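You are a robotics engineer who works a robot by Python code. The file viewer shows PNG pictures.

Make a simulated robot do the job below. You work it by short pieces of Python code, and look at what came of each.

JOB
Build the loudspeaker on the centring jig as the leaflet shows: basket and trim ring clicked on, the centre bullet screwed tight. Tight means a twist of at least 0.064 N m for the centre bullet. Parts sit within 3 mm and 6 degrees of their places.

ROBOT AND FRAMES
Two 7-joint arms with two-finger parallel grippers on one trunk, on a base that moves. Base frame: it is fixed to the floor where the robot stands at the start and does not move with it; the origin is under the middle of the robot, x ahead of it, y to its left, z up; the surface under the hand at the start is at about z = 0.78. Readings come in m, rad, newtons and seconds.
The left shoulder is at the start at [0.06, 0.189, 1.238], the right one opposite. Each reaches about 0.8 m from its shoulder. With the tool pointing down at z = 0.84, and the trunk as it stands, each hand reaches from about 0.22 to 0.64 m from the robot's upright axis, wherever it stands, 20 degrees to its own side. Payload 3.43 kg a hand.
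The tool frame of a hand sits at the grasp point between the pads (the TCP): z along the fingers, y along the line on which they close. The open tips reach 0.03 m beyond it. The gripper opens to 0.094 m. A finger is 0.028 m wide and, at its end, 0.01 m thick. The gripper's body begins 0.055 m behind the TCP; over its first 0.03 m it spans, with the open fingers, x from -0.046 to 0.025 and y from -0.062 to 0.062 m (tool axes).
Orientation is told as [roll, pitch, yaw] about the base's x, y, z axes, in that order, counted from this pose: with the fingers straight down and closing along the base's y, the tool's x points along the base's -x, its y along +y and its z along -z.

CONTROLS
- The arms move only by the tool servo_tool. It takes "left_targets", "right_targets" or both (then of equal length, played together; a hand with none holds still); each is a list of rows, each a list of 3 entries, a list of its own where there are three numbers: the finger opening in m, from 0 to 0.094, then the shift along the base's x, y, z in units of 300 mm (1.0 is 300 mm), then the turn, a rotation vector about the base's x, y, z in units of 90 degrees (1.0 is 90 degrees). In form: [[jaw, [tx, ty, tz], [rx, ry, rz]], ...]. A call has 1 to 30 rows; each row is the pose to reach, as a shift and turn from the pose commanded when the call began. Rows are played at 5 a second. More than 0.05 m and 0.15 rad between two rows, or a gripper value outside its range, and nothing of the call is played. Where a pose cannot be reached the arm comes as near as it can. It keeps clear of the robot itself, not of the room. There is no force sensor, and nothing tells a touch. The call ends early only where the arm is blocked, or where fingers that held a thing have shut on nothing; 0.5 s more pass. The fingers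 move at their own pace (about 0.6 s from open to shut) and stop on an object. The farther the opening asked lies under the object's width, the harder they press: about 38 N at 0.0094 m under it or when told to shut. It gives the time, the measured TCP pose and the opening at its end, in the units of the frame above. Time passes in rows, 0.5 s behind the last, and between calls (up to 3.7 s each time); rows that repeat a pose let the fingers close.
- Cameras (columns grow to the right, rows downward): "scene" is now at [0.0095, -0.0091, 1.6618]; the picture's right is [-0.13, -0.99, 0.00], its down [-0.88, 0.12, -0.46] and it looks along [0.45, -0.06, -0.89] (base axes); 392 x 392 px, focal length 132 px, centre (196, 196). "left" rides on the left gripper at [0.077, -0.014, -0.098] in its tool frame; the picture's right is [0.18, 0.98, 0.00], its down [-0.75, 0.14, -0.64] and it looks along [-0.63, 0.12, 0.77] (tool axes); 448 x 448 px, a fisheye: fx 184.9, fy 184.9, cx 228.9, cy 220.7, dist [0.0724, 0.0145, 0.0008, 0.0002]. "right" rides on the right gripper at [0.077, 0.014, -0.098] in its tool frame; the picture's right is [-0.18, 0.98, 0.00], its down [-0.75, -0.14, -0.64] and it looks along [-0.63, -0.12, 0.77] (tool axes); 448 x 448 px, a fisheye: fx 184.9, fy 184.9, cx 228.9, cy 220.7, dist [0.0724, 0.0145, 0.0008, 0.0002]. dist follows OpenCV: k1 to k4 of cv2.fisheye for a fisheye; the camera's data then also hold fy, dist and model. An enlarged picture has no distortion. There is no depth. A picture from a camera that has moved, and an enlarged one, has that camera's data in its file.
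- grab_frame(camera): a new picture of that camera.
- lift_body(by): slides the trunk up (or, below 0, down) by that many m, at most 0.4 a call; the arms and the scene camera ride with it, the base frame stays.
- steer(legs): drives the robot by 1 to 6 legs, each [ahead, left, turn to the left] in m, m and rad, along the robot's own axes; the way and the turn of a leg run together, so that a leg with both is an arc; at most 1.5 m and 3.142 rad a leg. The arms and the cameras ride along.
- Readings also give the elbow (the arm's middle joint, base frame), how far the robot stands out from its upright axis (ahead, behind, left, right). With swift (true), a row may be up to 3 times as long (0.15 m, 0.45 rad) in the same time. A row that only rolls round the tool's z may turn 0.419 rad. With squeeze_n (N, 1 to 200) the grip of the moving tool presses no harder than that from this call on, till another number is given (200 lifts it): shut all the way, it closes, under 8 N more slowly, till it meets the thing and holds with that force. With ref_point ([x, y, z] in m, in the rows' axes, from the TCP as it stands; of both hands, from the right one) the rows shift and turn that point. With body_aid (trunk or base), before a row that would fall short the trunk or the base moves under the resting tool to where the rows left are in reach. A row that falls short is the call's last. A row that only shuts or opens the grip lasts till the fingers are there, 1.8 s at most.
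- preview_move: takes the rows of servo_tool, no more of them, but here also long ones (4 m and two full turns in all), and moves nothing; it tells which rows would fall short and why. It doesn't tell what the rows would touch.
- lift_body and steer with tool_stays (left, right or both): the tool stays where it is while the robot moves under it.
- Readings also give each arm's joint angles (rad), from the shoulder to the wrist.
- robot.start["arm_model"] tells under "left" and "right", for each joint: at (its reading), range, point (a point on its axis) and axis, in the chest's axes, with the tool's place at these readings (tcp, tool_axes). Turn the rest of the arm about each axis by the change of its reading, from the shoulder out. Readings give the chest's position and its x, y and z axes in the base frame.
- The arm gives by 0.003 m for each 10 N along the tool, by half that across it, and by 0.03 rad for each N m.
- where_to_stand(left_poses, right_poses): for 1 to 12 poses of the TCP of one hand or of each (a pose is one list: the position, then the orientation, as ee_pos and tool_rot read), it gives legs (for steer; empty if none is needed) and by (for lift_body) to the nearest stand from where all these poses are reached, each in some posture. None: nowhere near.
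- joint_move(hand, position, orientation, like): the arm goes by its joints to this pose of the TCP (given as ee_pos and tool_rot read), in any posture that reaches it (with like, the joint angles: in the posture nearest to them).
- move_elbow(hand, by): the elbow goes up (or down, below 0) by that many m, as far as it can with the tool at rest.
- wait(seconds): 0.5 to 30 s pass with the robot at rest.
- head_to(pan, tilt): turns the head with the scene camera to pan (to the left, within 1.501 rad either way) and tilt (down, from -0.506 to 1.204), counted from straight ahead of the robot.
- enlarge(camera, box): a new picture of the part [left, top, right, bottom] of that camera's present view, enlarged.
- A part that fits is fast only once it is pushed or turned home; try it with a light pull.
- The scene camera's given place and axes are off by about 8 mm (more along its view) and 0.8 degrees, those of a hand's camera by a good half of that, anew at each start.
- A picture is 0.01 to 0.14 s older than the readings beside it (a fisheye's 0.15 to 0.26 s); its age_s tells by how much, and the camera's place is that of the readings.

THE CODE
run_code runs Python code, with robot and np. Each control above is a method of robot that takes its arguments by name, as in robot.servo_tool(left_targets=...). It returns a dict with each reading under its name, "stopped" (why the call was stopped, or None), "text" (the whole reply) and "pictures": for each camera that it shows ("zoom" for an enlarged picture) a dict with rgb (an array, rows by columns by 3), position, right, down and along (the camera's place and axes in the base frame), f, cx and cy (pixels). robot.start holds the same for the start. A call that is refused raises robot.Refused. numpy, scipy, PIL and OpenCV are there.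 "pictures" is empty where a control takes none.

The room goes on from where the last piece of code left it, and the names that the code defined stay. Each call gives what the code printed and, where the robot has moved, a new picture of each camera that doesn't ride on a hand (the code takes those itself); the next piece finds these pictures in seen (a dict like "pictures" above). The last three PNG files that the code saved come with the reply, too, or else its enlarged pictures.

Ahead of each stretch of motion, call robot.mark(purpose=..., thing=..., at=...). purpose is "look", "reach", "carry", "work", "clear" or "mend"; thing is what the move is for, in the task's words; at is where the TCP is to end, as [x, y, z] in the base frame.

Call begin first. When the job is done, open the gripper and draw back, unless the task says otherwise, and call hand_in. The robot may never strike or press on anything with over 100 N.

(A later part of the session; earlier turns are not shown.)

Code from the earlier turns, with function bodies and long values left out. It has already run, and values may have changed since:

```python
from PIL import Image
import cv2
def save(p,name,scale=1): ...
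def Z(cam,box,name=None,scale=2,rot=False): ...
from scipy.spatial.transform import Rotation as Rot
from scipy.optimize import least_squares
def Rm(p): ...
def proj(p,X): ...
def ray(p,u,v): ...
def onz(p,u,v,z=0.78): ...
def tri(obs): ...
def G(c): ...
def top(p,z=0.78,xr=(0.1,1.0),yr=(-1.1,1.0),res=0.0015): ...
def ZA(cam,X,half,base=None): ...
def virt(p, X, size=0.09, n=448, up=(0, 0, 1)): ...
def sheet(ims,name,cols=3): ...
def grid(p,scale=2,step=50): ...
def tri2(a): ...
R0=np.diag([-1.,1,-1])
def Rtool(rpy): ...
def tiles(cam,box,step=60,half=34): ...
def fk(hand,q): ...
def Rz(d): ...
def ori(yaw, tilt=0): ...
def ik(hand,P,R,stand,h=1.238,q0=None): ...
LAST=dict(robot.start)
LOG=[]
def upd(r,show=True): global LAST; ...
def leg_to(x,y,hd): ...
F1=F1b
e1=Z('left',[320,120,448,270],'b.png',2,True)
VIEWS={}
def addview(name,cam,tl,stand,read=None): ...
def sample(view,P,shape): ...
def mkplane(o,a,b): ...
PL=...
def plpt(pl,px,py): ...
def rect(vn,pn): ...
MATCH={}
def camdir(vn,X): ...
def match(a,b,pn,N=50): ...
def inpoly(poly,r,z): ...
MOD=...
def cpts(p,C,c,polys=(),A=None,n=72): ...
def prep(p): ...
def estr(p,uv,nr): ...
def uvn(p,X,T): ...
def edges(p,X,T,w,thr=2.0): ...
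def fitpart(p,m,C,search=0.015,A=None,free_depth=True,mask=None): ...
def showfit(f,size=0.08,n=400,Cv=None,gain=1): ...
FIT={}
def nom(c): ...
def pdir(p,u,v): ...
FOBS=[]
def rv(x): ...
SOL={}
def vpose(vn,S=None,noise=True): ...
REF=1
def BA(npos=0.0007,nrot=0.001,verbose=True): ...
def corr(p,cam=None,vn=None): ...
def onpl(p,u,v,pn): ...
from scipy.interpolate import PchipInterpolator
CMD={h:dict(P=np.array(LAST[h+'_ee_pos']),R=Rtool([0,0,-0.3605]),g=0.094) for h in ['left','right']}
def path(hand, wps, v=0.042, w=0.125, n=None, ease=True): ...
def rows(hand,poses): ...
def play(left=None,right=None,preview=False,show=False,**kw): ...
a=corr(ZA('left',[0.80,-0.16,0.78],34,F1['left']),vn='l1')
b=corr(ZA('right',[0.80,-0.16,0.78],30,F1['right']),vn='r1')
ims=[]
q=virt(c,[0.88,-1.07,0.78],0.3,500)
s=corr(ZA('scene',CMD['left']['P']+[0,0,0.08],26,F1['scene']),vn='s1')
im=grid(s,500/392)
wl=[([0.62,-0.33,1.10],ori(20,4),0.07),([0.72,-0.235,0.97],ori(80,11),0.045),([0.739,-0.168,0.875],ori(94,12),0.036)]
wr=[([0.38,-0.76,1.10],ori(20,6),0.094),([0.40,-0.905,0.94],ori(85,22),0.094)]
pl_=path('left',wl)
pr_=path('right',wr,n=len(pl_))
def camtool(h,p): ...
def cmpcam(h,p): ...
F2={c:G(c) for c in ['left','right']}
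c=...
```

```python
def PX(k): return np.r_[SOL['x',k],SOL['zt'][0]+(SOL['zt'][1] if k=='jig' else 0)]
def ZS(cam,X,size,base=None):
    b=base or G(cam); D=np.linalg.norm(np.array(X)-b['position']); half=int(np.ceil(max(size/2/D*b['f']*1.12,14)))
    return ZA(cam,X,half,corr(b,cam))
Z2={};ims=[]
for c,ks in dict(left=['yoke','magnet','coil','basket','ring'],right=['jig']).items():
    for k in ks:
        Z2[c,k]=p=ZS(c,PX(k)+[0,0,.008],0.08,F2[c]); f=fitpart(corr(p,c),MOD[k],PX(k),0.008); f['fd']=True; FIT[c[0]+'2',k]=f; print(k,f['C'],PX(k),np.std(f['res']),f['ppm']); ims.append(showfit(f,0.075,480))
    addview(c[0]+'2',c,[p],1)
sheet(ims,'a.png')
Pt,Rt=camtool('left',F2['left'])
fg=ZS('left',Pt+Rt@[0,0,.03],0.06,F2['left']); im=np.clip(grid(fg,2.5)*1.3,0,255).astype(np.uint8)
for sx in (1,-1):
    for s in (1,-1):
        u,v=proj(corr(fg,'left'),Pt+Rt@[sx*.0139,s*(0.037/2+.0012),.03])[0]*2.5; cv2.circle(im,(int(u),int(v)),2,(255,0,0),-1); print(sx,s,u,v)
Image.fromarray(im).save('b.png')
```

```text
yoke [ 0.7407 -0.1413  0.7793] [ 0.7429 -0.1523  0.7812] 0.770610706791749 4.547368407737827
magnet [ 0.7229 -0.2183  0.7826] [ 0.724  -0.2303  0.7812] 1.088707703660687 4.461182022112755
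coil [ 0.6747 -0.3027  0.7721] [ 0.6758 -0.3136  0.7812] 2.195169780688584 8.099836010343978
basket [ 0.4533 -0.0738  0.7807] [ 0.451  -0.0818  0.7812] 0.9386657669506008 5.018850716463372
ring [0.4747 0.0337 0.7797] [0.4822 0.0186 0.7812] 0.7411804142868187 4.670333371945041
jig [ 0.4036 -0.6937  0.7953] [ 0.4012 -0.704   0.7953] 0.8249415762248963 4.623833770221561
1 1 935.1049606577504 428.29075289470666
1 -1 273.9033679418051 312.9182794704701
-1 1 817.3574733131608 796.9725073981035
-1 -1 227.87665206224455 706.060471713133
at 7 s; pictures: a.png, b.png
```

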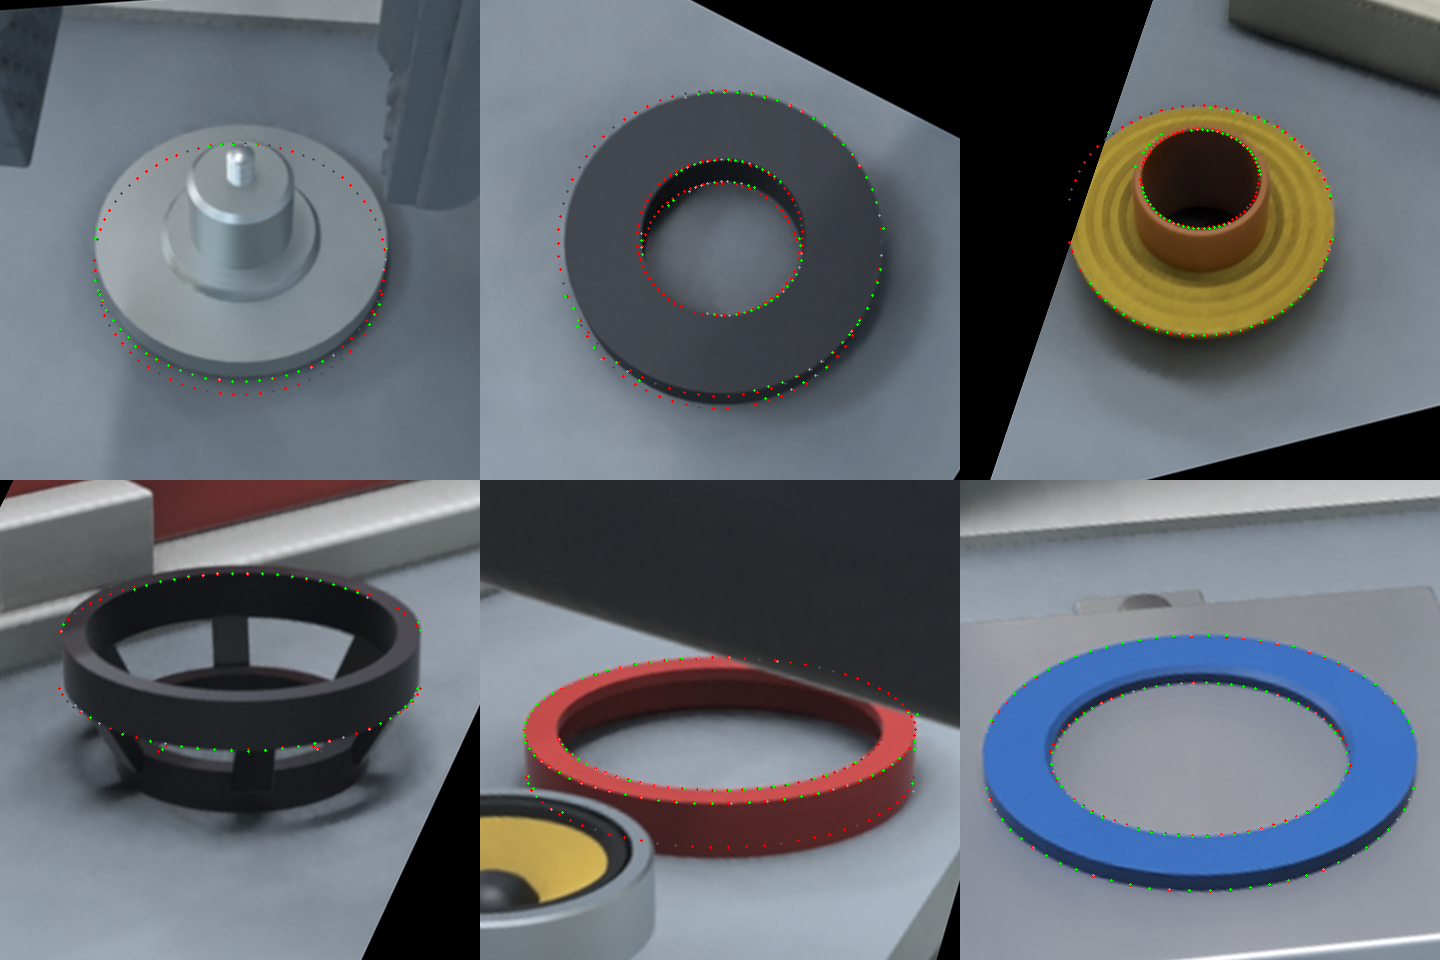

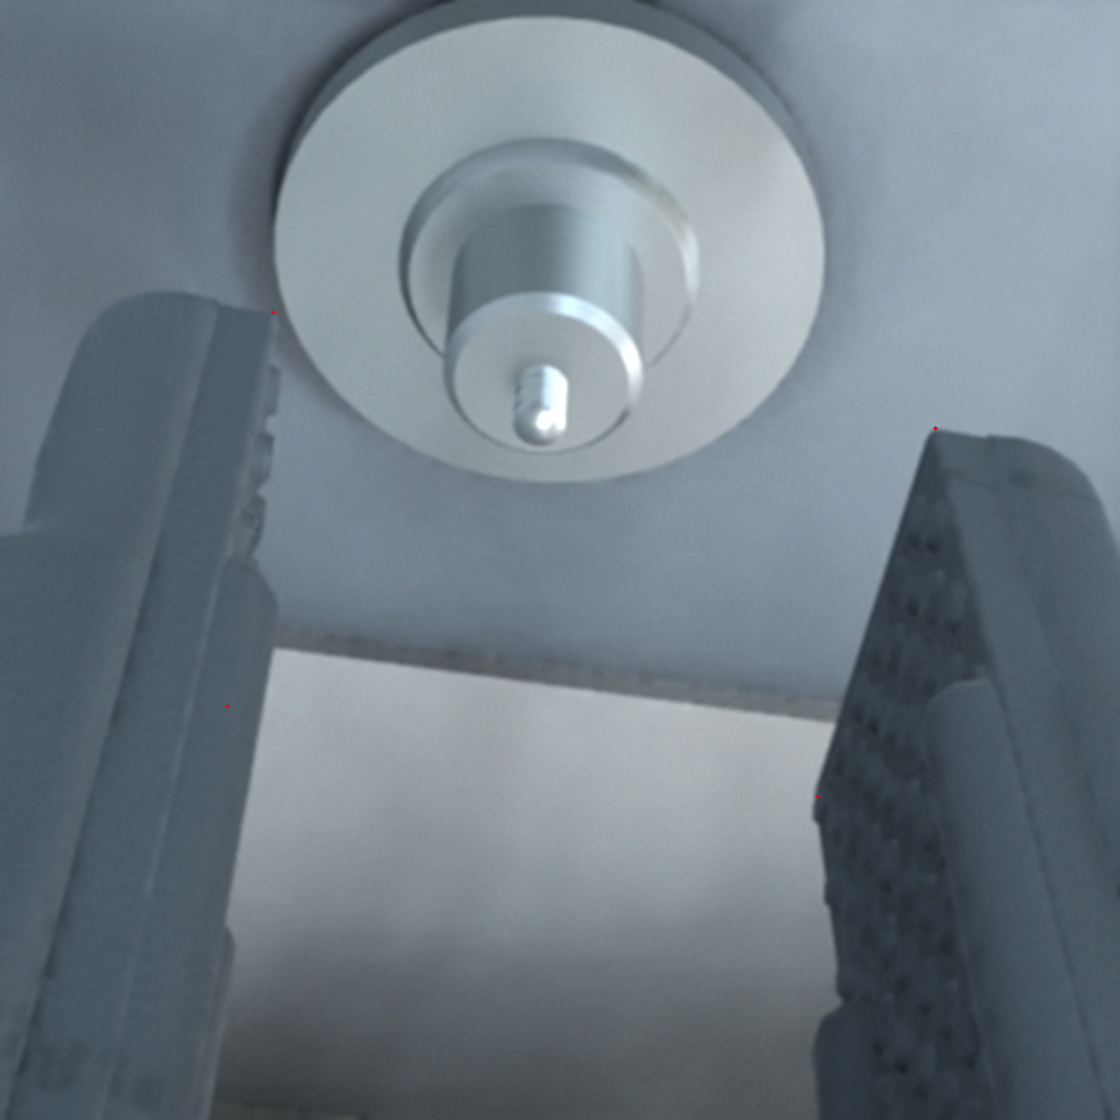

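```python
def fitshape(p,m,C,circ,A=None,ws=(1.0,0.6,0.4),fixz=(0,),thr=1.0,mask=None):
    # part bottom height fixed; x,y and every circle's r,z free
    C=np.array(C,float); circ=[list(c) for c in circ]; ppm=np.linalg.norm(proj(p,C+np.cross(C-p['position'],[0,0,1])/np.linalg.norm((C-p['position'])[:2])*.001)-proj(p,C))
    for w in ws:
        ob=[]
        for c in circ:
            L,T=cpts(p,C,c,(),A,n=120)
            if mask is not None: k=mask(p,C+L); L,T=L[k],T[k]
            e,nr,ok=edges(p,C+L,T,max(2.5,w*ppm),thr); U=L[ok].copy(); U[:,2]=0; ob.append((U/c[0],e[ok],nr[ok]))
        def F(x):
            o=[]
            for i,(c,(U,e,nr)) in enumerate(zip(circ,ob)):
                X=C+[x[0]*.001,x[1]*.001,(c[1]+x[3+2*i])*.001]+U*(c[0]+x[2+2*i])
                if len(U): o.append(((proj(p,X)-e)*nr).sum(1))
            return np.concatenate(o+[x*.1]+[[x[3+2*i]*100] for i in fixz])
        r=least_squares(F,np.zeros(2+2*len(circ)),loss='soft_l1',f_scale=.4); C[:2]+=r.x[:2]*.001
        for i,c in enumerate(circ): c[0]+=r.x[2+2*i]; c[1]+=r.x[3+2*i]
    print(C,[(round(c[0],2),round(c[1],2),len(o[0])) for c,o in zip(circ,ob)],round(float(np.median(abs(r.fun))),2))
    return dict(C=C,p=p,L=np.vstack([cpts(p,C,c,(),A)[0] for c in circ]),e=np.vstack([o[1] for o in ob]),circ=circ)
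pc=corr(fg,'left'); c0=(onz(pc,550/2.5,17/2.5,0.784)+onz(pc,550/2.5,482/2.5,0.784))/2; c0[2]=0.78
ims=[]
f=fitshape(corr(Z2['left','yoke'],'left'),None,c0,[(23,4),(23,0,[(-60,60)]),(12.3,4,'near'),(8,19,[(-50,50)]),(7,20,[(-40,40)])]); ims.append(showfit(f,0.06,500))
f=fitshape(corr(Z2['left','magnet'],'left'),None,[0.7229,-0.2176,0.78],[(25,10,'far'),(12.8,10),(25,0,[(-60,60)]),(12.8,0,[(-180,-120),(120,180)])]); ims.append(showfit(f,0.06,500))
pc=corr(Z2['left','coil'],'left'); X=FIT['l2','coil']['C']+[0,0,.016]; u,v=proj(pc,X)[0]; print([onz(pc,u,v,z) for z in (0.788,0.79,0.792,0.794)])
f=fitshape(corr(Z2['right','jig'],'right'),None,FIT['r2','jig']['C'],[(34,3,'far'),(34,3,[(-60,60)]),(34,0,[(-70,70)]),(24,3,[(-60,60)]),(23.5,0,[(-180,-110),(110,180)])]); ims.append(showfit(f,0.075,500))
f=fitshape(corr(Z2['left','basket'],'left'),None,FIT['l2','basket']['C'],[(28,22.5,'far'),(28,22.5,[(-60,60)]),(28,15.5,[(-60,60)]),(24.5,22.5),(20,0,[(-50,50)])],ws=(.7,.5,.4)); ims.append(showfit(f,0.075,500,gain=1.5))
f=fitshape(corr(Z2['left','ring'],'left'),None,FIT['l2','ring']['C']-[0,0,.0015],[(30.5,8.5),(25.5,8.5),(30.5,0,[(-10,70)])]); ims.append(showfit(f,0.075,500))
sheet(ims,'a.png')
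```

```text
[ 0.7403 -0.1382  0.78  ] [(np.float64(23.28), np.float64(4.0), 120), (np.float64(23.15), np.float64(-0.43), 39), (np.float64(12.75), np.float64(4.03), 54), (np.float64(8.1), np.float64(18.03), 34), (np.float64(6.21), np.float64(17.97), 26)] 0.09
[ 0.7226 -0.2172  0.78  ] [(np.float64(24.96), np.float64(10.0), 56), (np.float64(12.9), np.float64(9.88), 114), (np.float64(24.96), np.float64(0.21), 37), (np.float64(12.83), np.float64(0.65), 32)] 0.07
[array([ 0.6747, -0.3027,  0.788 ]), array([ 0.6758, -0.3021,  0.79  ]), array([ 0.6768, -0.3016,  0.792 ]), array([ 0.6779, -0.301 ,  0.794 ])]
[ 0.4037 -0.6934  0.7953] [(np.float64(34.07), np.float64(3.0), 56), (np.float64(34.12), np.float64(2.88), 40), (np.float64(34.1), np.float64(-0.02), 46), (np.float64(24.07), np.float64(2.61), 40), (np.float64(23.4), np.float64(0.11), 46)] 0.07
[ 0.4516 -0.0725  0.7807] [(np.float64(27.66), np.float64(22.5), 53), (np.float64(27.68), np.float64(22.47), 40), (np.float64(27.86), np.float64(14.73), 37), (np.float64(25.96), np.float64(21.61), 84), (np.float64(25.59), np.float64(1.57), 21)] 0.29
[0.4747 0.0336 0.7782] [(np.float64(30.48), np.float64(8.5), 94), (np.float64(25.39), np.float64(8.52), 116), (np.float64(30.61), np.float64(-0.18), 26)] 0.17
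at 7 s; pictures: a.png
```

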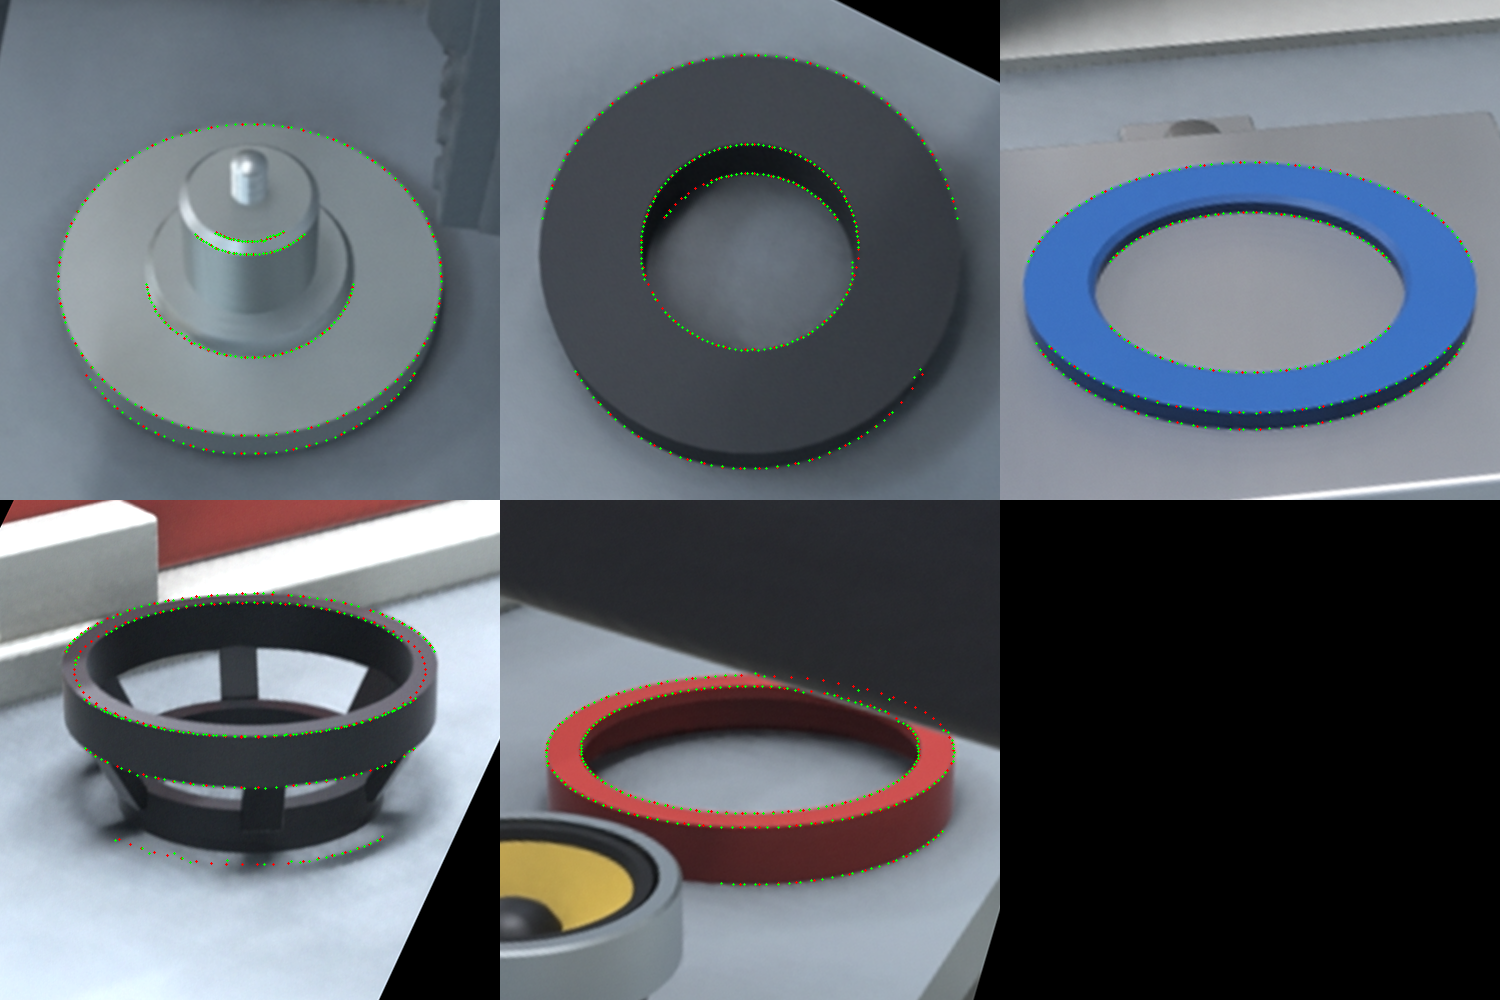

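```python
MOD['yoke']=dict(polys=[[(-1,0),(23.2,0),(23.2,4.2),(12.4,4.2),(12.4,6),(11.3,7),(8,7),(8,18.2),(7,19.2),(2,19.2),(2,27),(-1,27)]],circ=[(23.2,4.2),(23.2,0,[(-60,60)])])
MOD['magnet']=dict(polys=[[(12.9,0),(24.95,0),(24.95,10),(12.9,10)]],circ=[(24.95,10,'far'),(12.9,10),(24.95,0,[(-70,70)]),(12.9,0,[(-180,-125),(125,180)])])
MOD['ring']=dict(polys=[[(28,0),(30.5,0),(30.5,8.7),(25.4,8.7),(25.4,6.5),(28,6.5)]],circ=[(30.5,8.7),(30.5,0,[(-70,70)]),(25.4,8.7,'near')])
MOD['jig']=dict(polys=[[(23.5,0),(34.1,0),(34.1,3),(24.3,3),(23.5,2)]],circ=[(34.1,3,'far'),(34.1,0,[(-70,70)]),(23.5,0,[(-180,-110),(110,180)])])
MOD['basket']=dict(polys=[[(24.3,13.3),(27.8,13.3),(27.8,21),(24.3,21)],[(14,0),(20,0),(20,7),(16.5,7),(16.5,2),(14,2)]],circ=[(27.8,21,'far'),(27.8,13.3,[(-70,70)]),(14,0,'far')])
MOD['coil']=dict(polys=[[(8.5,0),(10,0),(10,11),(19.8,11),(19.8,12),(9.8,12),(9.8,22),(8.5,22)]],circ=[(19.8,12,'far'),(19.8,11,'near'),(8.5,22)])
ims=[]
for (vn,k),f in list(FIT.items()):
    C=f['C'].copy()
    if k=='coil': C[2]+=0.004
    if (vn,k)==('l2','yoke'): C=np.array([0.7403,-0.1382,0.78])
    if (vn,k)==('l2','magnet'): C=np.array([0.7226,-0.2172,0.78])
    if (vn,k)==('l2','basket'): C=np.array([0.4516,-0.0725,0.7822])
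    if k=='ring': C[2]-=0.0017
    fd=f.get('fd',False); g=fitpart(f['p'],MOD[k],C,0,free_depth=fd); g['fd']=fd; FIT[vn,k]=g
    if vn[1]=='2': print(k,g['C'],np.median(abs(g['res']))); ims.append(showfit(g,0.075,400))
sheet(ims,'a.png')
for sx,s,u,v in [(1,1,932,428),(1,-1,277,311),(-1,1,817,795)]: FOBS.append(('left',sx,s,0.037,pdir(fg,u/2.5,v/2.5)))
for vn in ('l1','r1','s1'): VIEWS[vn]['ns']=8
def BA(npos=0.0008,nrot=0.001,verbose=True):
    V={}
    for c in ['left','right','scene']: V['m',c]=(np.zeros(6),np.array([.005,.005,.008,.01,.01,.01])*(0.55 if c!='scene' else 1))
    for vn,v in VIEWS.items():
        V['n',vn]=(np.zeros(6),np.array([npos]*3+[nrot]*3)*v.get('ns',1))
        if v['stand']!=REF: V['o',v['stand']]=(np.zeros(3),np.array([.004,.004,.006]))
    for pn in PL: V['p',pn]=(np.zeros(3),np.array([.02,.1,.1]))
    for (vn,k),f in FIT.items():
        if ('x',k) not in V: V['x',k]=(f['C'][:2].copy(),np.array([.1,.1])); V['s',k]=(np.zeros(1),np.array([.02])); V['h',k]=(np.array([H0.get(k,(0,0))[0]]),np.array([H0.get(k,(0,.0003))[1]]))
    V['zt']=(np.array([0.78,0.015]),np.array([.01,.005])); V['fg']=(np.array([.014,0.001,.03]),np.array([.001,.001,.0007]))
    keys=list(V); idx=np.cumsum([0]+[len(V[k][0]) for k in keys]); mu=np.concatenate([V[k][0] for k in keys]); sg=np.concatenate([V[k][1] for k in keys])
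    x0=(np.concatenate([SOL.get(k,V[k][0]) for k in keys])-mu)/sg
    un=lambda x:(lambda y:{k:y[idx[i]:idx[i+1]] for i,k in enumerate(keys)})(mu+x*sg)
    def F(x,det=False):
        S=un(x); PS={vn:vpose(vn,S) for vn in VIEWS}; out={'prior':x}
        for (a,b,pn),(da,db) in MATCH.items():
            pl=PL[pn]; e=S['p',pn]; n=pl['n']+e[1]*pl['u']+e[2]*pl['v']; o=pl['o']+pl['u']*.2+pl['v']*.15+pl['n']*e[0]
            X=[];Ls=0
            for vn,d in ((a,da),(b,db)):
                R,t=PS[vn]; w=d[:20]@R.T; l=((o-t)@n)/(w@n); X.append(t+w*l[:,None]); Ls=Ls+(l/np.sqrt(abs(w@n)))**2
            E=(X[0]-X[1])/np.sqrt(Ls)[:,None]; out[a,b,pn]=np.r_[E@pl['u'],E@pl['v']]/0.0005
        for (vn,k),f in FIT.items():
            R,t=PS[vn]; C=np.r_[S['x',k],S['zt'][0]+(S['zt'][1] if k=='jig' else 0)+S['h',k][0]]; c=(C-t)@R; D=np.linalg.norm(c)
            m=(f['C']-f['p']['position'])@Rm(f['p'])
            Dm=np.linalg.norm(m); out[vn,k]=(c/D-m/Dm)/np.hypot(0.0003,0.0002/D)
            if f.get('fd'): out[vn,k]=np.r_[out[vn,k],(D/Dm-1-S['s',k][0])/0.003]
        for i,(c,sx,s,gap,d) in enumerate(FOBS):
            Rn,tn=nom(c); m=S['m',c]; R=Rn@rv(m[3:]); t=tn+Rn@m[:3]; g=S['fg']; q=(np.array([sx*g[0],s*(gap/2+g[1]),g[2]])-t)@R
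            out['f',i]=(q/np.linalg.norm(q)-d)/0.0015
        return out if det else np.concatenate(list(out.values()))
    r=least_squares(F,x0,loss='soft_l1',f_scale=2.5); SOL.update(un(r.x)); sd=np.sqrt(np.diag(np.linalg.inv(r.jac.T@r.jac)))*sg
    if verbose:
        for i,k in enumerate(keys):
            if verbose is True or verbose(k): print(k,(SOL[k]*1000).round(1),'+-',(sd[idx[i]:idx[i+1]]*1000).round(1))
        print({k:round(float(np.sqrt(np.mean(v**2))),1) for k,v in F(r.x,True).items() if np.sqrt(np.mean(v**2))>1.2})
H0=dict(coil=(0,.005),basket=(0,.001),cone=(0,.001))
BA()
```

```text
yoke [ 0.7404 -0.1386  0.7803] 0.09288427530364361
magnet [ 0.7226 -0.2172  0.78  ] 0.12438599461485285
coil [ 0.6751 -0.3023  0.7766] 0.21991209467402162
basket [ 0.4515 -0.0724  0.7821] 0.22547233588387527
ring [0.4747 0.0337 0.778 ] 0.16062763065612592
jig [ 0.4036 -0.6933  0.7953] 0.08911837768703837
('m', 'left') [ 0.1  0.   2.6 11.7  1.9  0.5] +- [0.2 0.5 0.9 1.4 1.4 1.3]
('m', 'right') [-1.4  1.9 -0.8  0.4  8.3 -5.2] +- [0.3 0.5 0.9 1.5 1.5 1.5]
('m', 'scene') [-13.9  -1.8   6.2  -0.    7.3  15.1] +- [1.5 1.5 1.8 1.7 1.8 1.7]
('n', 'l0') [-0.6 -0.6  0.3 -0.4  0.5  0.1] +- [0.6 0.6 0.6 0.9 1.  0.9]
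('o', 0) [ 0.3  1.4 -2.1] +- [1.3 1.4 1.4]
('n', 'l1') [ 0.3 13.7  0.4 -0.1 -0.3 10.9] +- [0.9 1.1 0.7 1.3 1.1 1.2]
('n', 'r0') [ 0.5  0.4  0.   0.5 -0.3 -0.1] +- [0.6 0.6 0.6 1.  1.  1. ]
('n', 'r1') [1.  8.7 0.1 0.7 0.3 6. ] +- [0.9 1.3 0.9 1.4 1.4 1.7]
('n', 's0') [ 0.1  0.2 -0.  -0.   0.  -0.1] +- [0.8 0.8 0.8 1.  1.  1. ]
('n', 's1') [-1.   0.7  0.5 -0.4 -0.5 -2. ] +- [1.7 1.7 1.1 1.5 1.7 1.8]
('n', 'l2') [-0.  -0.   0.2  0.1  0.3 -0.1] +- [0.7 0.8 0.6 0.9 1.  0.9]
('n', 'r2') [ 0.  -0.3 -0.5 -0.3  0.  -0. ] +- [0.7 0.8 0.8 1.  1.  1. ]
('p', 'st') [-1.5 15.2 17.1] +- [0.8 1.3 1.3]
('p', 'lo') [ 3.9 11.9 16.5] +- [1.1 1.6 1.8]
('x', 'yoke') [ 740.4 -139.2] +- [0.8 1. ]
('s', 'yoke') [-4.2] +- [4.3]
('h', 'yoke') [0.3] +- [0.3]
('x', 'basket') [448.4 -70.7] +- [0.9 1. ]
('s', 'basket') [9.2] +- [3.5]
('h', 'basket') [0.1] +- [0.4]
('x', 'cone') [464.2 346.8] +- [1.4 1.5]
('s', 'cone') [0.] +- [20.]
('h', 'cone') [-0.8] +- [0.7]
('x', 'ring') [478.3  29.8] +- [1.  1.1]
('s', 'ring') [-12.9] +- [3.5]
('h', 'ring') [-0.2] +- [0.3]
('x', 'magnet') [ 722.5 -217.3] +- [0.7 1. ]
('s', 'magnet') [-2.4] +- [4.5]
('h', 'magnet') [-0.1] +- [0.3]
('x', 'plate') [244.7 427.5] +- [1.7 1.6]
('s', 'plate') [-0.] +- [20.]
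('h', 'plate') [0.1] +- [0.3]
('x', 'coil') [ 676.8 -301.4] +- [0.7 1. ]
('s', 'coil') [-21.4] +- [4.2]
('h', 'coil') [0.1] +- [0.4]
('x', 'jig') [ 403.2 -694.2] +- [0.8 1.2]
('s', 'jig') [-1.1] +- [4.5]
('h', 'jig') [-0.] +- [0.3]
zt [781.   13.8] +- [1.2 1. ]
fg [13.9  1.1 29.9] +- [0.1 0.2 0.7]
{}
at 7 s; pictures: a.png
```

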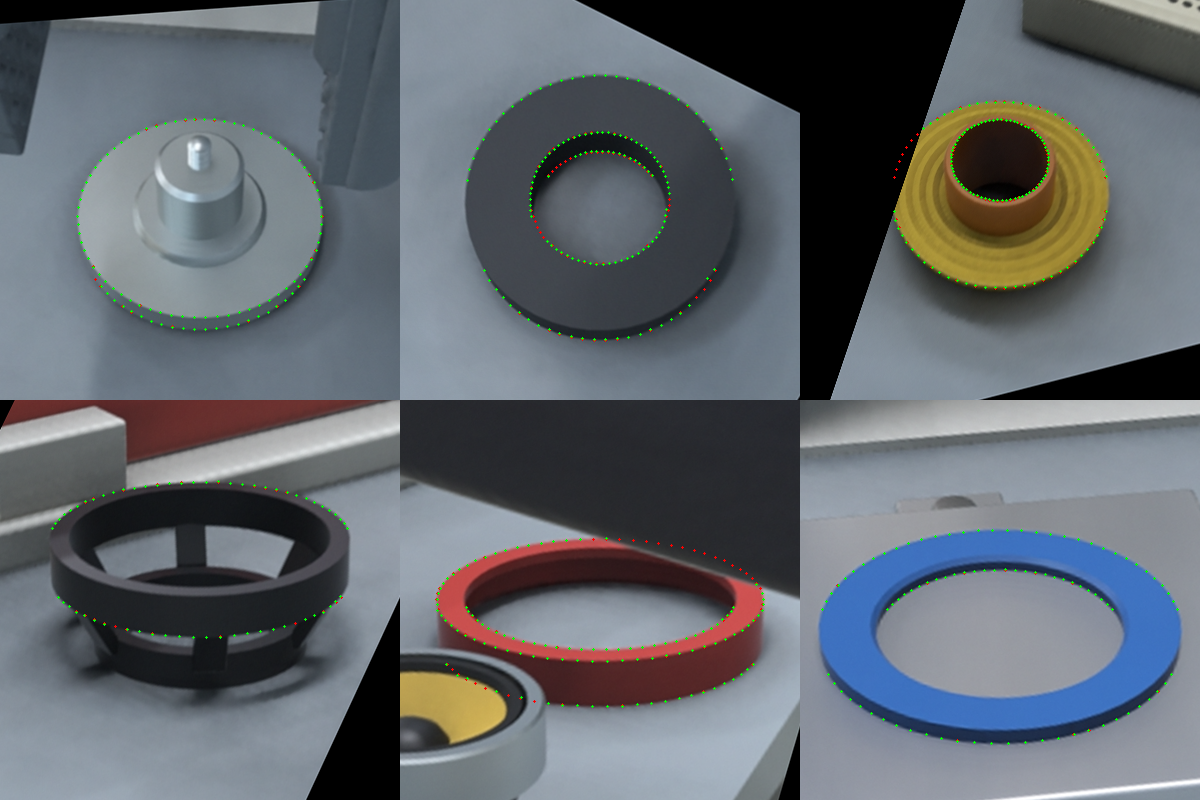

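```python
CMD['left']['P']=CMD['left']['P']+[0.003,0.003,-0.002]; CMD['right']['P']=CMD['right']['P']+[0.0005,0.004,0.0005]
def tcp_for(tip,R): return np.array(tip,float)-R@[0,0,0.03]
Rg=ori(94,12); Pg=tcp_for([0.7402,-0.1392,0.7915],Rg)
ps=path('left',[(Pg,Rg,0.030)],v=0.025)
ps+=[(Pg,Rg,0.0)]
robot.mark(purpose='reach',thing='pole plate (yoke)',at=Pg.tolist())
r=play(ps,squeeze_n=20)
Fl=G('left'); cmpcam('left',Fl)
p=corr(ZS('left',PX('yoke')+[0,0,.008],0.075,Fl),'left')
save(p,'a.png',2)
```

```text
left t 9.2 cmd [ 0.7406 -0.1454  0.8208] meas-cmd mm [-4.1  1.1  2.6] rot mrad [-2.8  4.7 -0.6] gap 0.015 q [0.464, 1.379, 0.246, 0.894, -0.349, 0.648, 1.817] chest [0.1219, -0.3943, 1.2373]  
left cam-derived - cmd [-3.5 -0.2  3.1] [-1.2  4.6 -3.3]
at 9 s; pictures: scene, a.png
```

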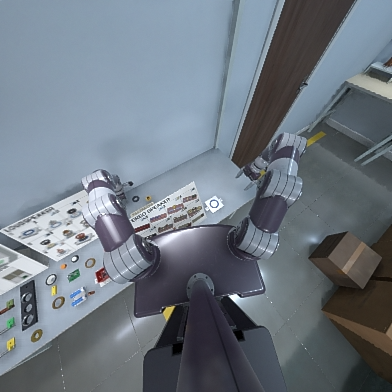

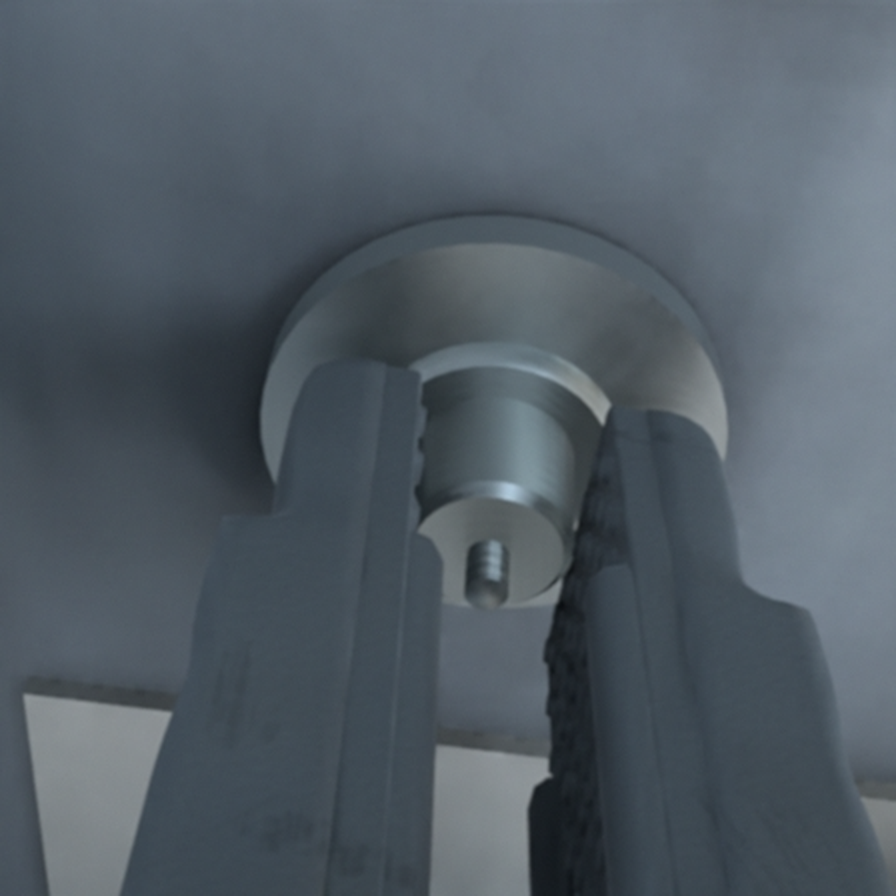

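```python
def fmask(Pt,Rt,gap,m=0.0012):
    boxes=[]
    for s in (1,-1):
        for (y0,y1,z0,z1) in ((0.001,0.0115,0.008,0.030),(-0.001,0.016,-0.02,0.011),(-0.001,0.022,-0.06,-0.02)):
            ys=sorted([s*(gap/2+y0),s*(gap/2+y1)]); boxes.append((np.array([-0.014,ys[0],z0])-m,np.array([0.014,ys[1],z1])+m))
    boxes.append((np.array([-0.046,-0.06,-0.12]),np.array([0.025,0.06,-0.055])))
    def f(p,X):
        o=Rt.T@(p['position']-Pt); d=(X-p['position'])@Rt; ok=np.ones(len(X),bool)
        for lo,hi in boxes:
            t1=(lo-o)/d; t2=(hi-o)/d; a=np.minimum(t1,t2).max(1); b=np.maximum(t1,t2).min(1); ok&=~((a<b)&(a<1.02)&(b>0))
        return ok
    return f
def fitpose(p,m,C,mask=None,A=None,ws=(0.8,0.5,0.35),tiltsd=0.05):
    C=np.array(C,float); A=np.eye(3) if A is None else A.copy()
    d=C-p['position']; e1=np.cross(d,[0,0,1.]); e1/=np.linalg.norm(e1); ppm=np.linalg.norm(proj(p,C+e1*.001)-proj(p,C))
    for w in ws:
        o=[cpts(p,C,c,m['polys'],A,n=120) for c in m['circ']]; L=np.vstack([x[0] for x in o]);T=np.vstack([x[1] for x in o])
        if mask is not None: k=mask(p,C+L); L,T=L[k],T[k]
        e,nr,ok=edges(p,C+L,T,max(2.5,w*ppm),1.2)
        r=least_squares(lambda x:np.r_[((proj(p,C+x[:3]*.001+L[ok]@rv([x[3]*.01,x[4]*.01,0]).T)-e[ok])*nr[ok]).sum(1),x[3:]*.01/tiltsd*.2],np.zeros(5),loss='soft_l1',f_scale=.3)
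        C=C+r.x[:3]*.001; Q=rv([r.x[3]*.01,r.x[4]*.01,0]); A=Q@A
    return dict(C=C,A=A,e=e[ok],L=L@Q.T,p=p,res=r.fun,ppm=ppm)
Pt,Rt=camtool('left',Fl); mk=fmask(Pt,Rt,0.015)
f=fitpart(p,MOD['yoke'],[0.737,-0.139,0.781],0.004,mask=mk); print(f['C'],np.median(abs(f['res'])),Rt.T@(f['C']-Pt))
my=dict(MOD['yoke']); my['circ']=my['circ']+[(7,19.2,[(-70,70)]),(8,18.1,[(-40,40)])]
g=fitpose(p,my,f['C'],mk); print(g['C'],g['A'][:,2],np.median(abs(g['res'])))
g2=fitpose(corr(Z2['left','yoke'],'left'),my,FIT['l2','yoke']['C']); print(g2['C'],g2['A'][:,2],np.median(abs(g2['res'])))
pm=corr(ZS('left',PX('magnet')+[0,0,.008],0.075,Fl),'left'); fm=fitpart(pm,MOD['magnet'],PX('magnet'),0.005); print(fm['C'],np.median(abs(fm['res'])))
sheet([showfit(g,0.06,500),showfit(g2,0.06,500),showfit(fm,0.06,500)],'a.png')
```

```text
[ 0.7367 -0.1405  0.7815] 0.11322539066034108 [ 0.0037 -0.0001  0.0427]
[ 0.7367 -0.1405  0.7815] [-0.002 -0.001  1.   ] 0.13849586755101806
[ 0.7403 -0.1386  0.7804] [0.0004 0.0003 1.    ] 0.07078665779975078
[ 0.7224 -0.2189  0.7812] 0.1660986271105583
at 9 s; pictures: a.png
```

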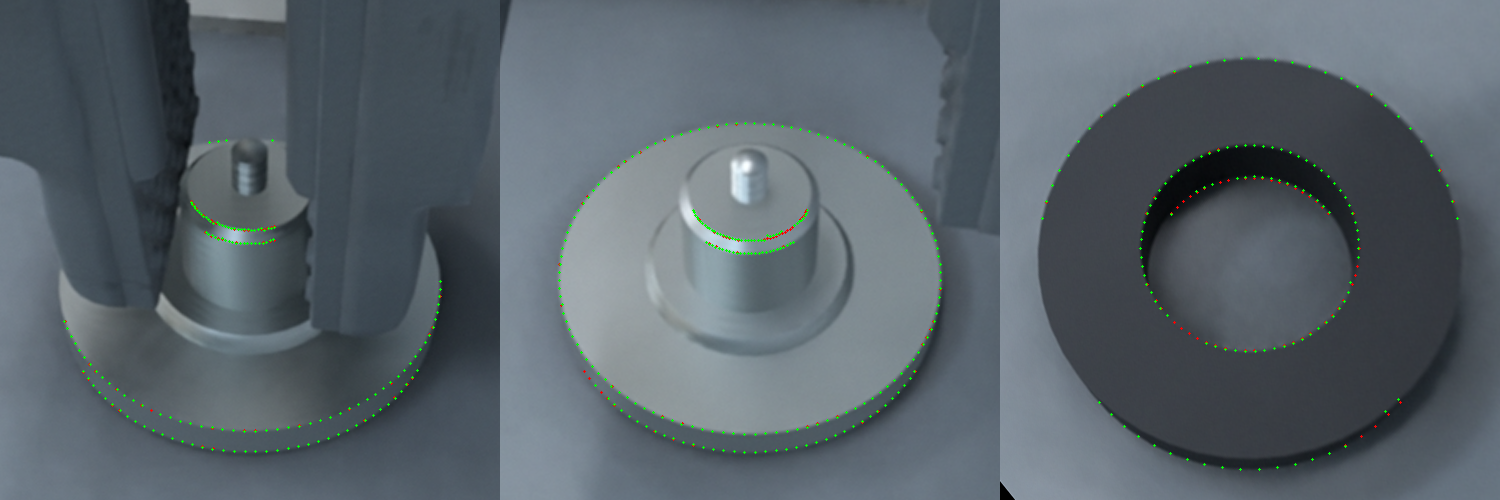

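```python
addview('l3','left',[ZS('left',PX('magnet'),0.075,Fl)],1); fm['fd']=True; FIT['l3','magnet']=fm; VIEWS['l2']['ns']=2
MOD['yoke2']=my
HELD=Rt.T@(f['C']-Pt)
CMD['left']['P']=CMD['left']['P']+[-0.0038,0.0004,0.0028]
from scipy.spatial.transform import Slerp
def path(hand,wps,v=0.047,w=0.14,acc=(0.3,0.7),dec=(0.7,0.42,0.2,0.06),n=None):
    c=CMD[hand]; Ps=[c['P']]+[np.array(x[0],float) for x in wps]; Rs=[c['R']]+[x[1] for x in wps]; gs=[c['g']]+[x[2] for x in wps]
    ang=[Rot.from_matrix(Rs[i+1]@Rs[i].T).magnitude() for i in range(len(wps))]
    d=[max(np.linalg.norm(Ps[i+1]-Ps[i])/v,ang[i]/w,1e-3) for i in range(len(wps))]; s=np.r_[0,np.cumsum(d)]
    fp=PchipInterpolator(s,np.array(Ps)); fr=Slerp(s,Rot.from_matrix(Rs))
    u=np.linspace(0,s[-1],1500); Pu=fp(u); Ru=fr(u); dl=np.maximum(np.linalg.norm(np.diff(Pu,axis=0),axis=1)/v,(Ru[1:]*Ru[:-1].inv()).magnitude()/w)+1e-9; L=np.r_[0,np.cumsum(dl)]
    k=max(0,int(np.ceil(L[-1]-sum(acc)-sum(dec)))) if n is None else n-len(acc)-len(dec)
    st=np.r_[acc,np.ones(k),dec]
    uu=np.clip(np.interp(np.cumsum(st)/st.sum()*L[-1],L,u),0,s[-1])
    return [(fp(x),fr(x).as_matrix(),float(np.interp(x,s,gs))) for x in uu]
# clearance of the hand to the two leaflet stands
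def wedge(b0,b1,t0,t1,k0,k1):
    out=[]
    for a in np.linspace(0,1,60):
        B=np.array(b0)*(1-a)+np.array(b1)*a; T=np.array(t0)*(1-a)+np.array(t1)*a; K=np.array(k0)*(1-a)+np.array(k1)*a
        out+=[B*(1-s)+T*s for s in np.linspace(0,1,45)]+[K*(1-s)+T*s for s in np.linspace(0,1,30)]
    return np.array(out)
from scipy.spatial import cKDTree
OBS=np.vstack([wedge([.306,-.186,.781],[.340,-.600,.781],[.454,-.17,1.05],[.489,-.585,1.05],[.50,-.168,.781],[.535,-.582,.781]),wedge([.558,.315,.781],[.592,-.104,.781],[.705,.327,1.05],[.740,-.090,1.05],[.75,.33,.781],[.785,-.085,.781]),wedge([.51,.80,.781],[.54,.365,.781],[.66,.81,1.05],[.69,.375,1.05],[.70,.81,.781],[.735,.38,.781])])
KD=cKDTree(OBS)
def boxpts(lo,hi,d=0.008): return np.array(np.meshgrid(*[np.linspace(a,b,max(2,int((b-a)/d)+1)) for a,b in zip(lo,hi)])).reshape(3,-1).T
def clear(ps,gap=None,below=0.045):
    Ps=[(CMD['left']['P'],CMD['left']['R'],CMD['left']['g'])]+ps; out=[]
    for (P0_,R0_,_),(P1,R1,g) in zip(Ps[:-1],Ps[1:]):
        gg=max(g,gap or 0)
        H=np.vstack([boxpts([-.014,-gg/2-.012,-.02],[.014,gg/2+.012,.03]),boxpts([-.014,-gg/2-.022,-.06],[.014,gg/2+.022,-.02]),boxpts([-.046,-.058,-.13],[.025,.058,-.055]),boxpts([.055,-.036,-.135],[.11,.006,-.08]),boxpts([-.04,-.04,-.25],[.04,.04,-.13])]+([boxpts([-.028,-.028,.03],[.028,.028,below])] if below else []))
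        out.append(min(KD.query((P0_*(1-a)+P1*a)+H@R1.T)[0].min() for a in (.5,1)))
    print(len(ps),'rows; clearance mm',(np.array(out)*1000).round().astype(int))
JIG=PX('jig'); print(JIG)
Rj=ori(0,12); Pj=JIG+[0,0,0.012]-Rj@HELD
ps=path('left',[([0.728,-0.168,0.90],ori(92,12),0),([0.62,-0.34,1.085],ori(60,12),0),([0.52,-0.47,1.13],ori(32,12),0),([0.43,-0.61,1.10],ori(8,12),0),(np.r_[Pj[:2]+[.001,.004],0.96],Rj,0),(Pj,Rj,0)])
clear(ps,0.016); play(ps,preview=True);
```

```text
[ 0.4032 -0.6942  0.7948]
25 rows; clearance mm [ 24  26  36  56  72  99 134 124 110  85  60  40  30  27  26  23  27  37
  53  57  47  45  44  43  43]
every row is in reach
at 9 s; pictures: scene, 249_zoom.png
```

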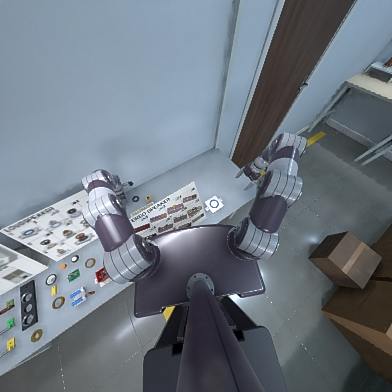

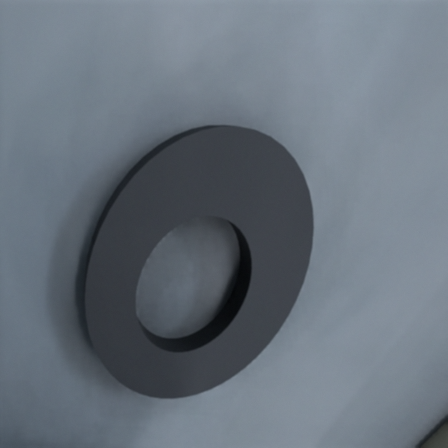

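```python
ps=path('left',[([0.728,-0.168,0.90],ori(92,12),0),([0.62,-0.34,1.10],ori(60,12),0),([0.52,-0.47,1.145],ori(32,12),0),([0.43,-0.615,1.11],ori(8,12),0),(np.r_[Pj[:2]+[.001,.004],0.96],Rj,0),(Pj,Rj,0)],acc=(0.15,0.45,0.8))
clear(ps,0.016)
robot.mark(purpose='carry',thing='pole plate (yoke)',at=(Pj-[0,0,.012]).tolist())
r=play(ps)
Fl=G('left'); Fr=G('right'); cmpcam('left',Fl); cmpcam('right',Fr)
pl0=ZS('left',JIG+[0,0,.008],0.085,Fl); pr0=ZS('right',JIG+[0,0,.012],0.085,Fr); pL=corr(pl0,'left'); pR=corr(pr0,'right')
sheet([virt(pL,JIG+[0,0,.008],0.085,700)['rgb'],virt(pR,JIG+[0,0,.012],0.085,700)['rgb']],'a.png',2)
```

```text
26 rows; clearance mm [ 23  26  30  43  62  79 109 138 130 108  83  63  49  44  41  38  34  32
  43  56  57  47  45  44  43  43]
left t 14.7 cmd [ 0.398  -0.6941  0.8493] meas-cmd mm [ 1.6 -3.7 -1. ] rot mrad [ 4.9  2.4 -6. ] gap 0.0 q [-0.965, 1.203, 0.333, 1.091, -0.431, 0.504, 1.7] chest [0.1216, -0.3956, 1.2401] STOP stopped in row 26 (left hand): the held thing left the tool; the commanded pose is now the measured one
time: 14.7
left_ee_pos: [0.3996, -0.6978, 0.8483]
left_tool_rot: [0.005, -0.207, -0.007]
left_finger_gap: 0.0
left_joint angles: [-0.965, 1.203, 0.333, 1.091, -0.431, 0.504, 1.7]
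left_elbow: [0.3174, -0.5361, 1.2692]
right_ee_pos: [0.3997, -0.9015, 0.9396]
right_tool_rot: [0.0, -0.387, 1.484]
right_finger_gap: 0.094
right_joint angles: [0.574, 0.972, 0.367, 1.192, 0.316, 0.929, -2.649]
right_elbow: [0.2822, -0.8269, 1.3327]
left joints allow a turn about the tool's z of: [4.712, -1.396]
trunk travel left (down, up): [-0.813, 0.177]
robot x, y, heading: [0.1191, -0.3935, -0.357]
stands out: [0.517, 0.243, 0.278, 0.513]
chest position: [0.1216, -0.3956, 1.2401]
chest axes: [[0.9357, -0.3528, -0.0017], [0.3528, 0.9357, 0.002], [0.0009, -0.0025, 1.0]]
head pan, tilt: [-0.134, 1.094]
stopped in row 26 (left hand): the held thing left the tool; the commanded pose is now the measured one
left cam-derived - cmd [ 2.6 -2.3 -0.4] [ 6.3  1.6 -5.4]
right cam-derived - cmd [0.1 0.5 0.4] [ 0.8 -0.4 -0. ]
at 15 s; pictures: scene, a.png
```

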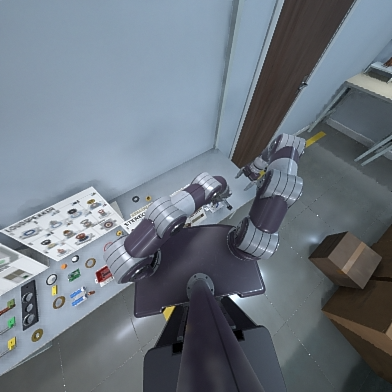

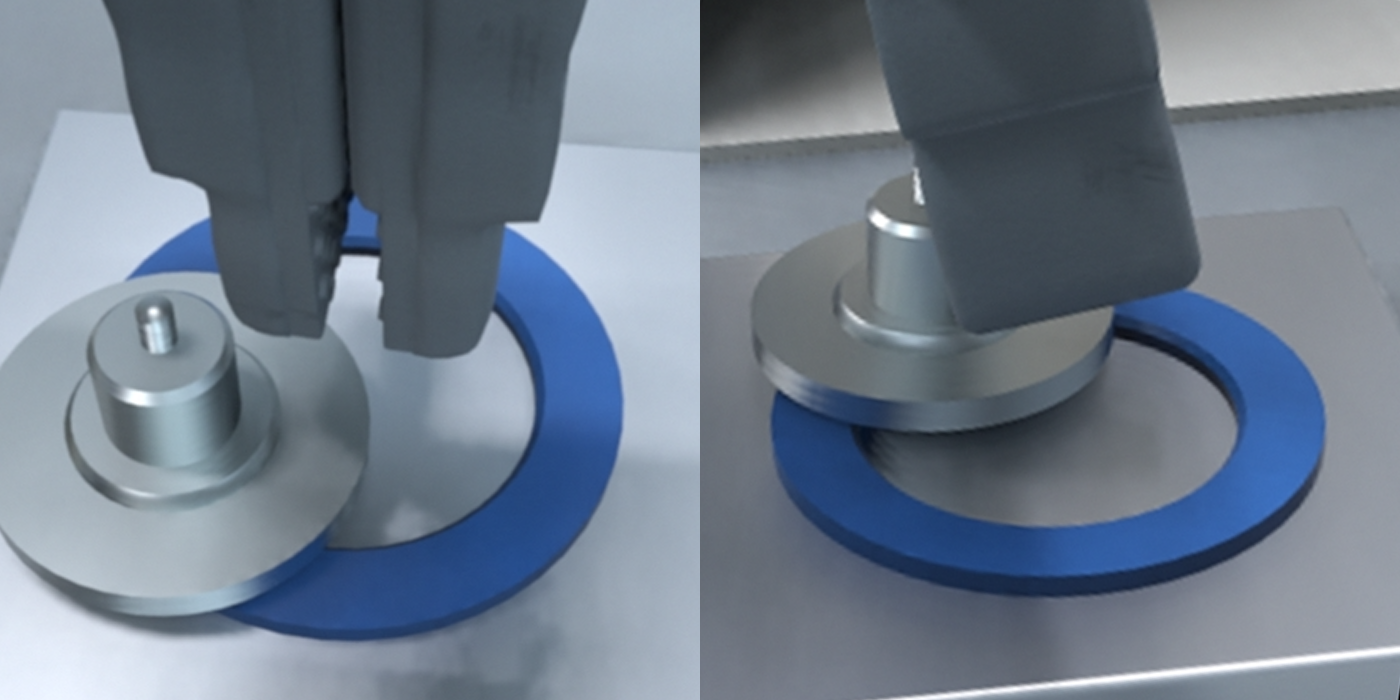

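```python
Fl=G('left'); Fr=G('right'); cmpcam('left',Fl); cmpcam('right',Fr)
X=JIG+[-0.005,0.012,.008]
pl0=ZS('left',X,0.1,Fl); pr0=ZS('right',X,0.1,Fr); pL=corr(pl0,'left'); pR=corr(pr0,'right')
sheet([virt(pL,X,0.1,700)['rgb'],virt(pR,X,0.1,700)['rgb']],'a.png',2)
sheet([grid(Fl,1.6)[::-1,::-1],grid(Fr,1.6)[::-1,::-1]],'b.png',2)
```

```text
left cam-derived - cmd [ 2.6 -2.3 -0.4] [ 6.3  1.6 -5.4]
right cam-derived - cmd [0.1 0.5 0.4] [ 0.8 -0.4 -0. ]
at 15 s; pictures: a.png, b.png
```

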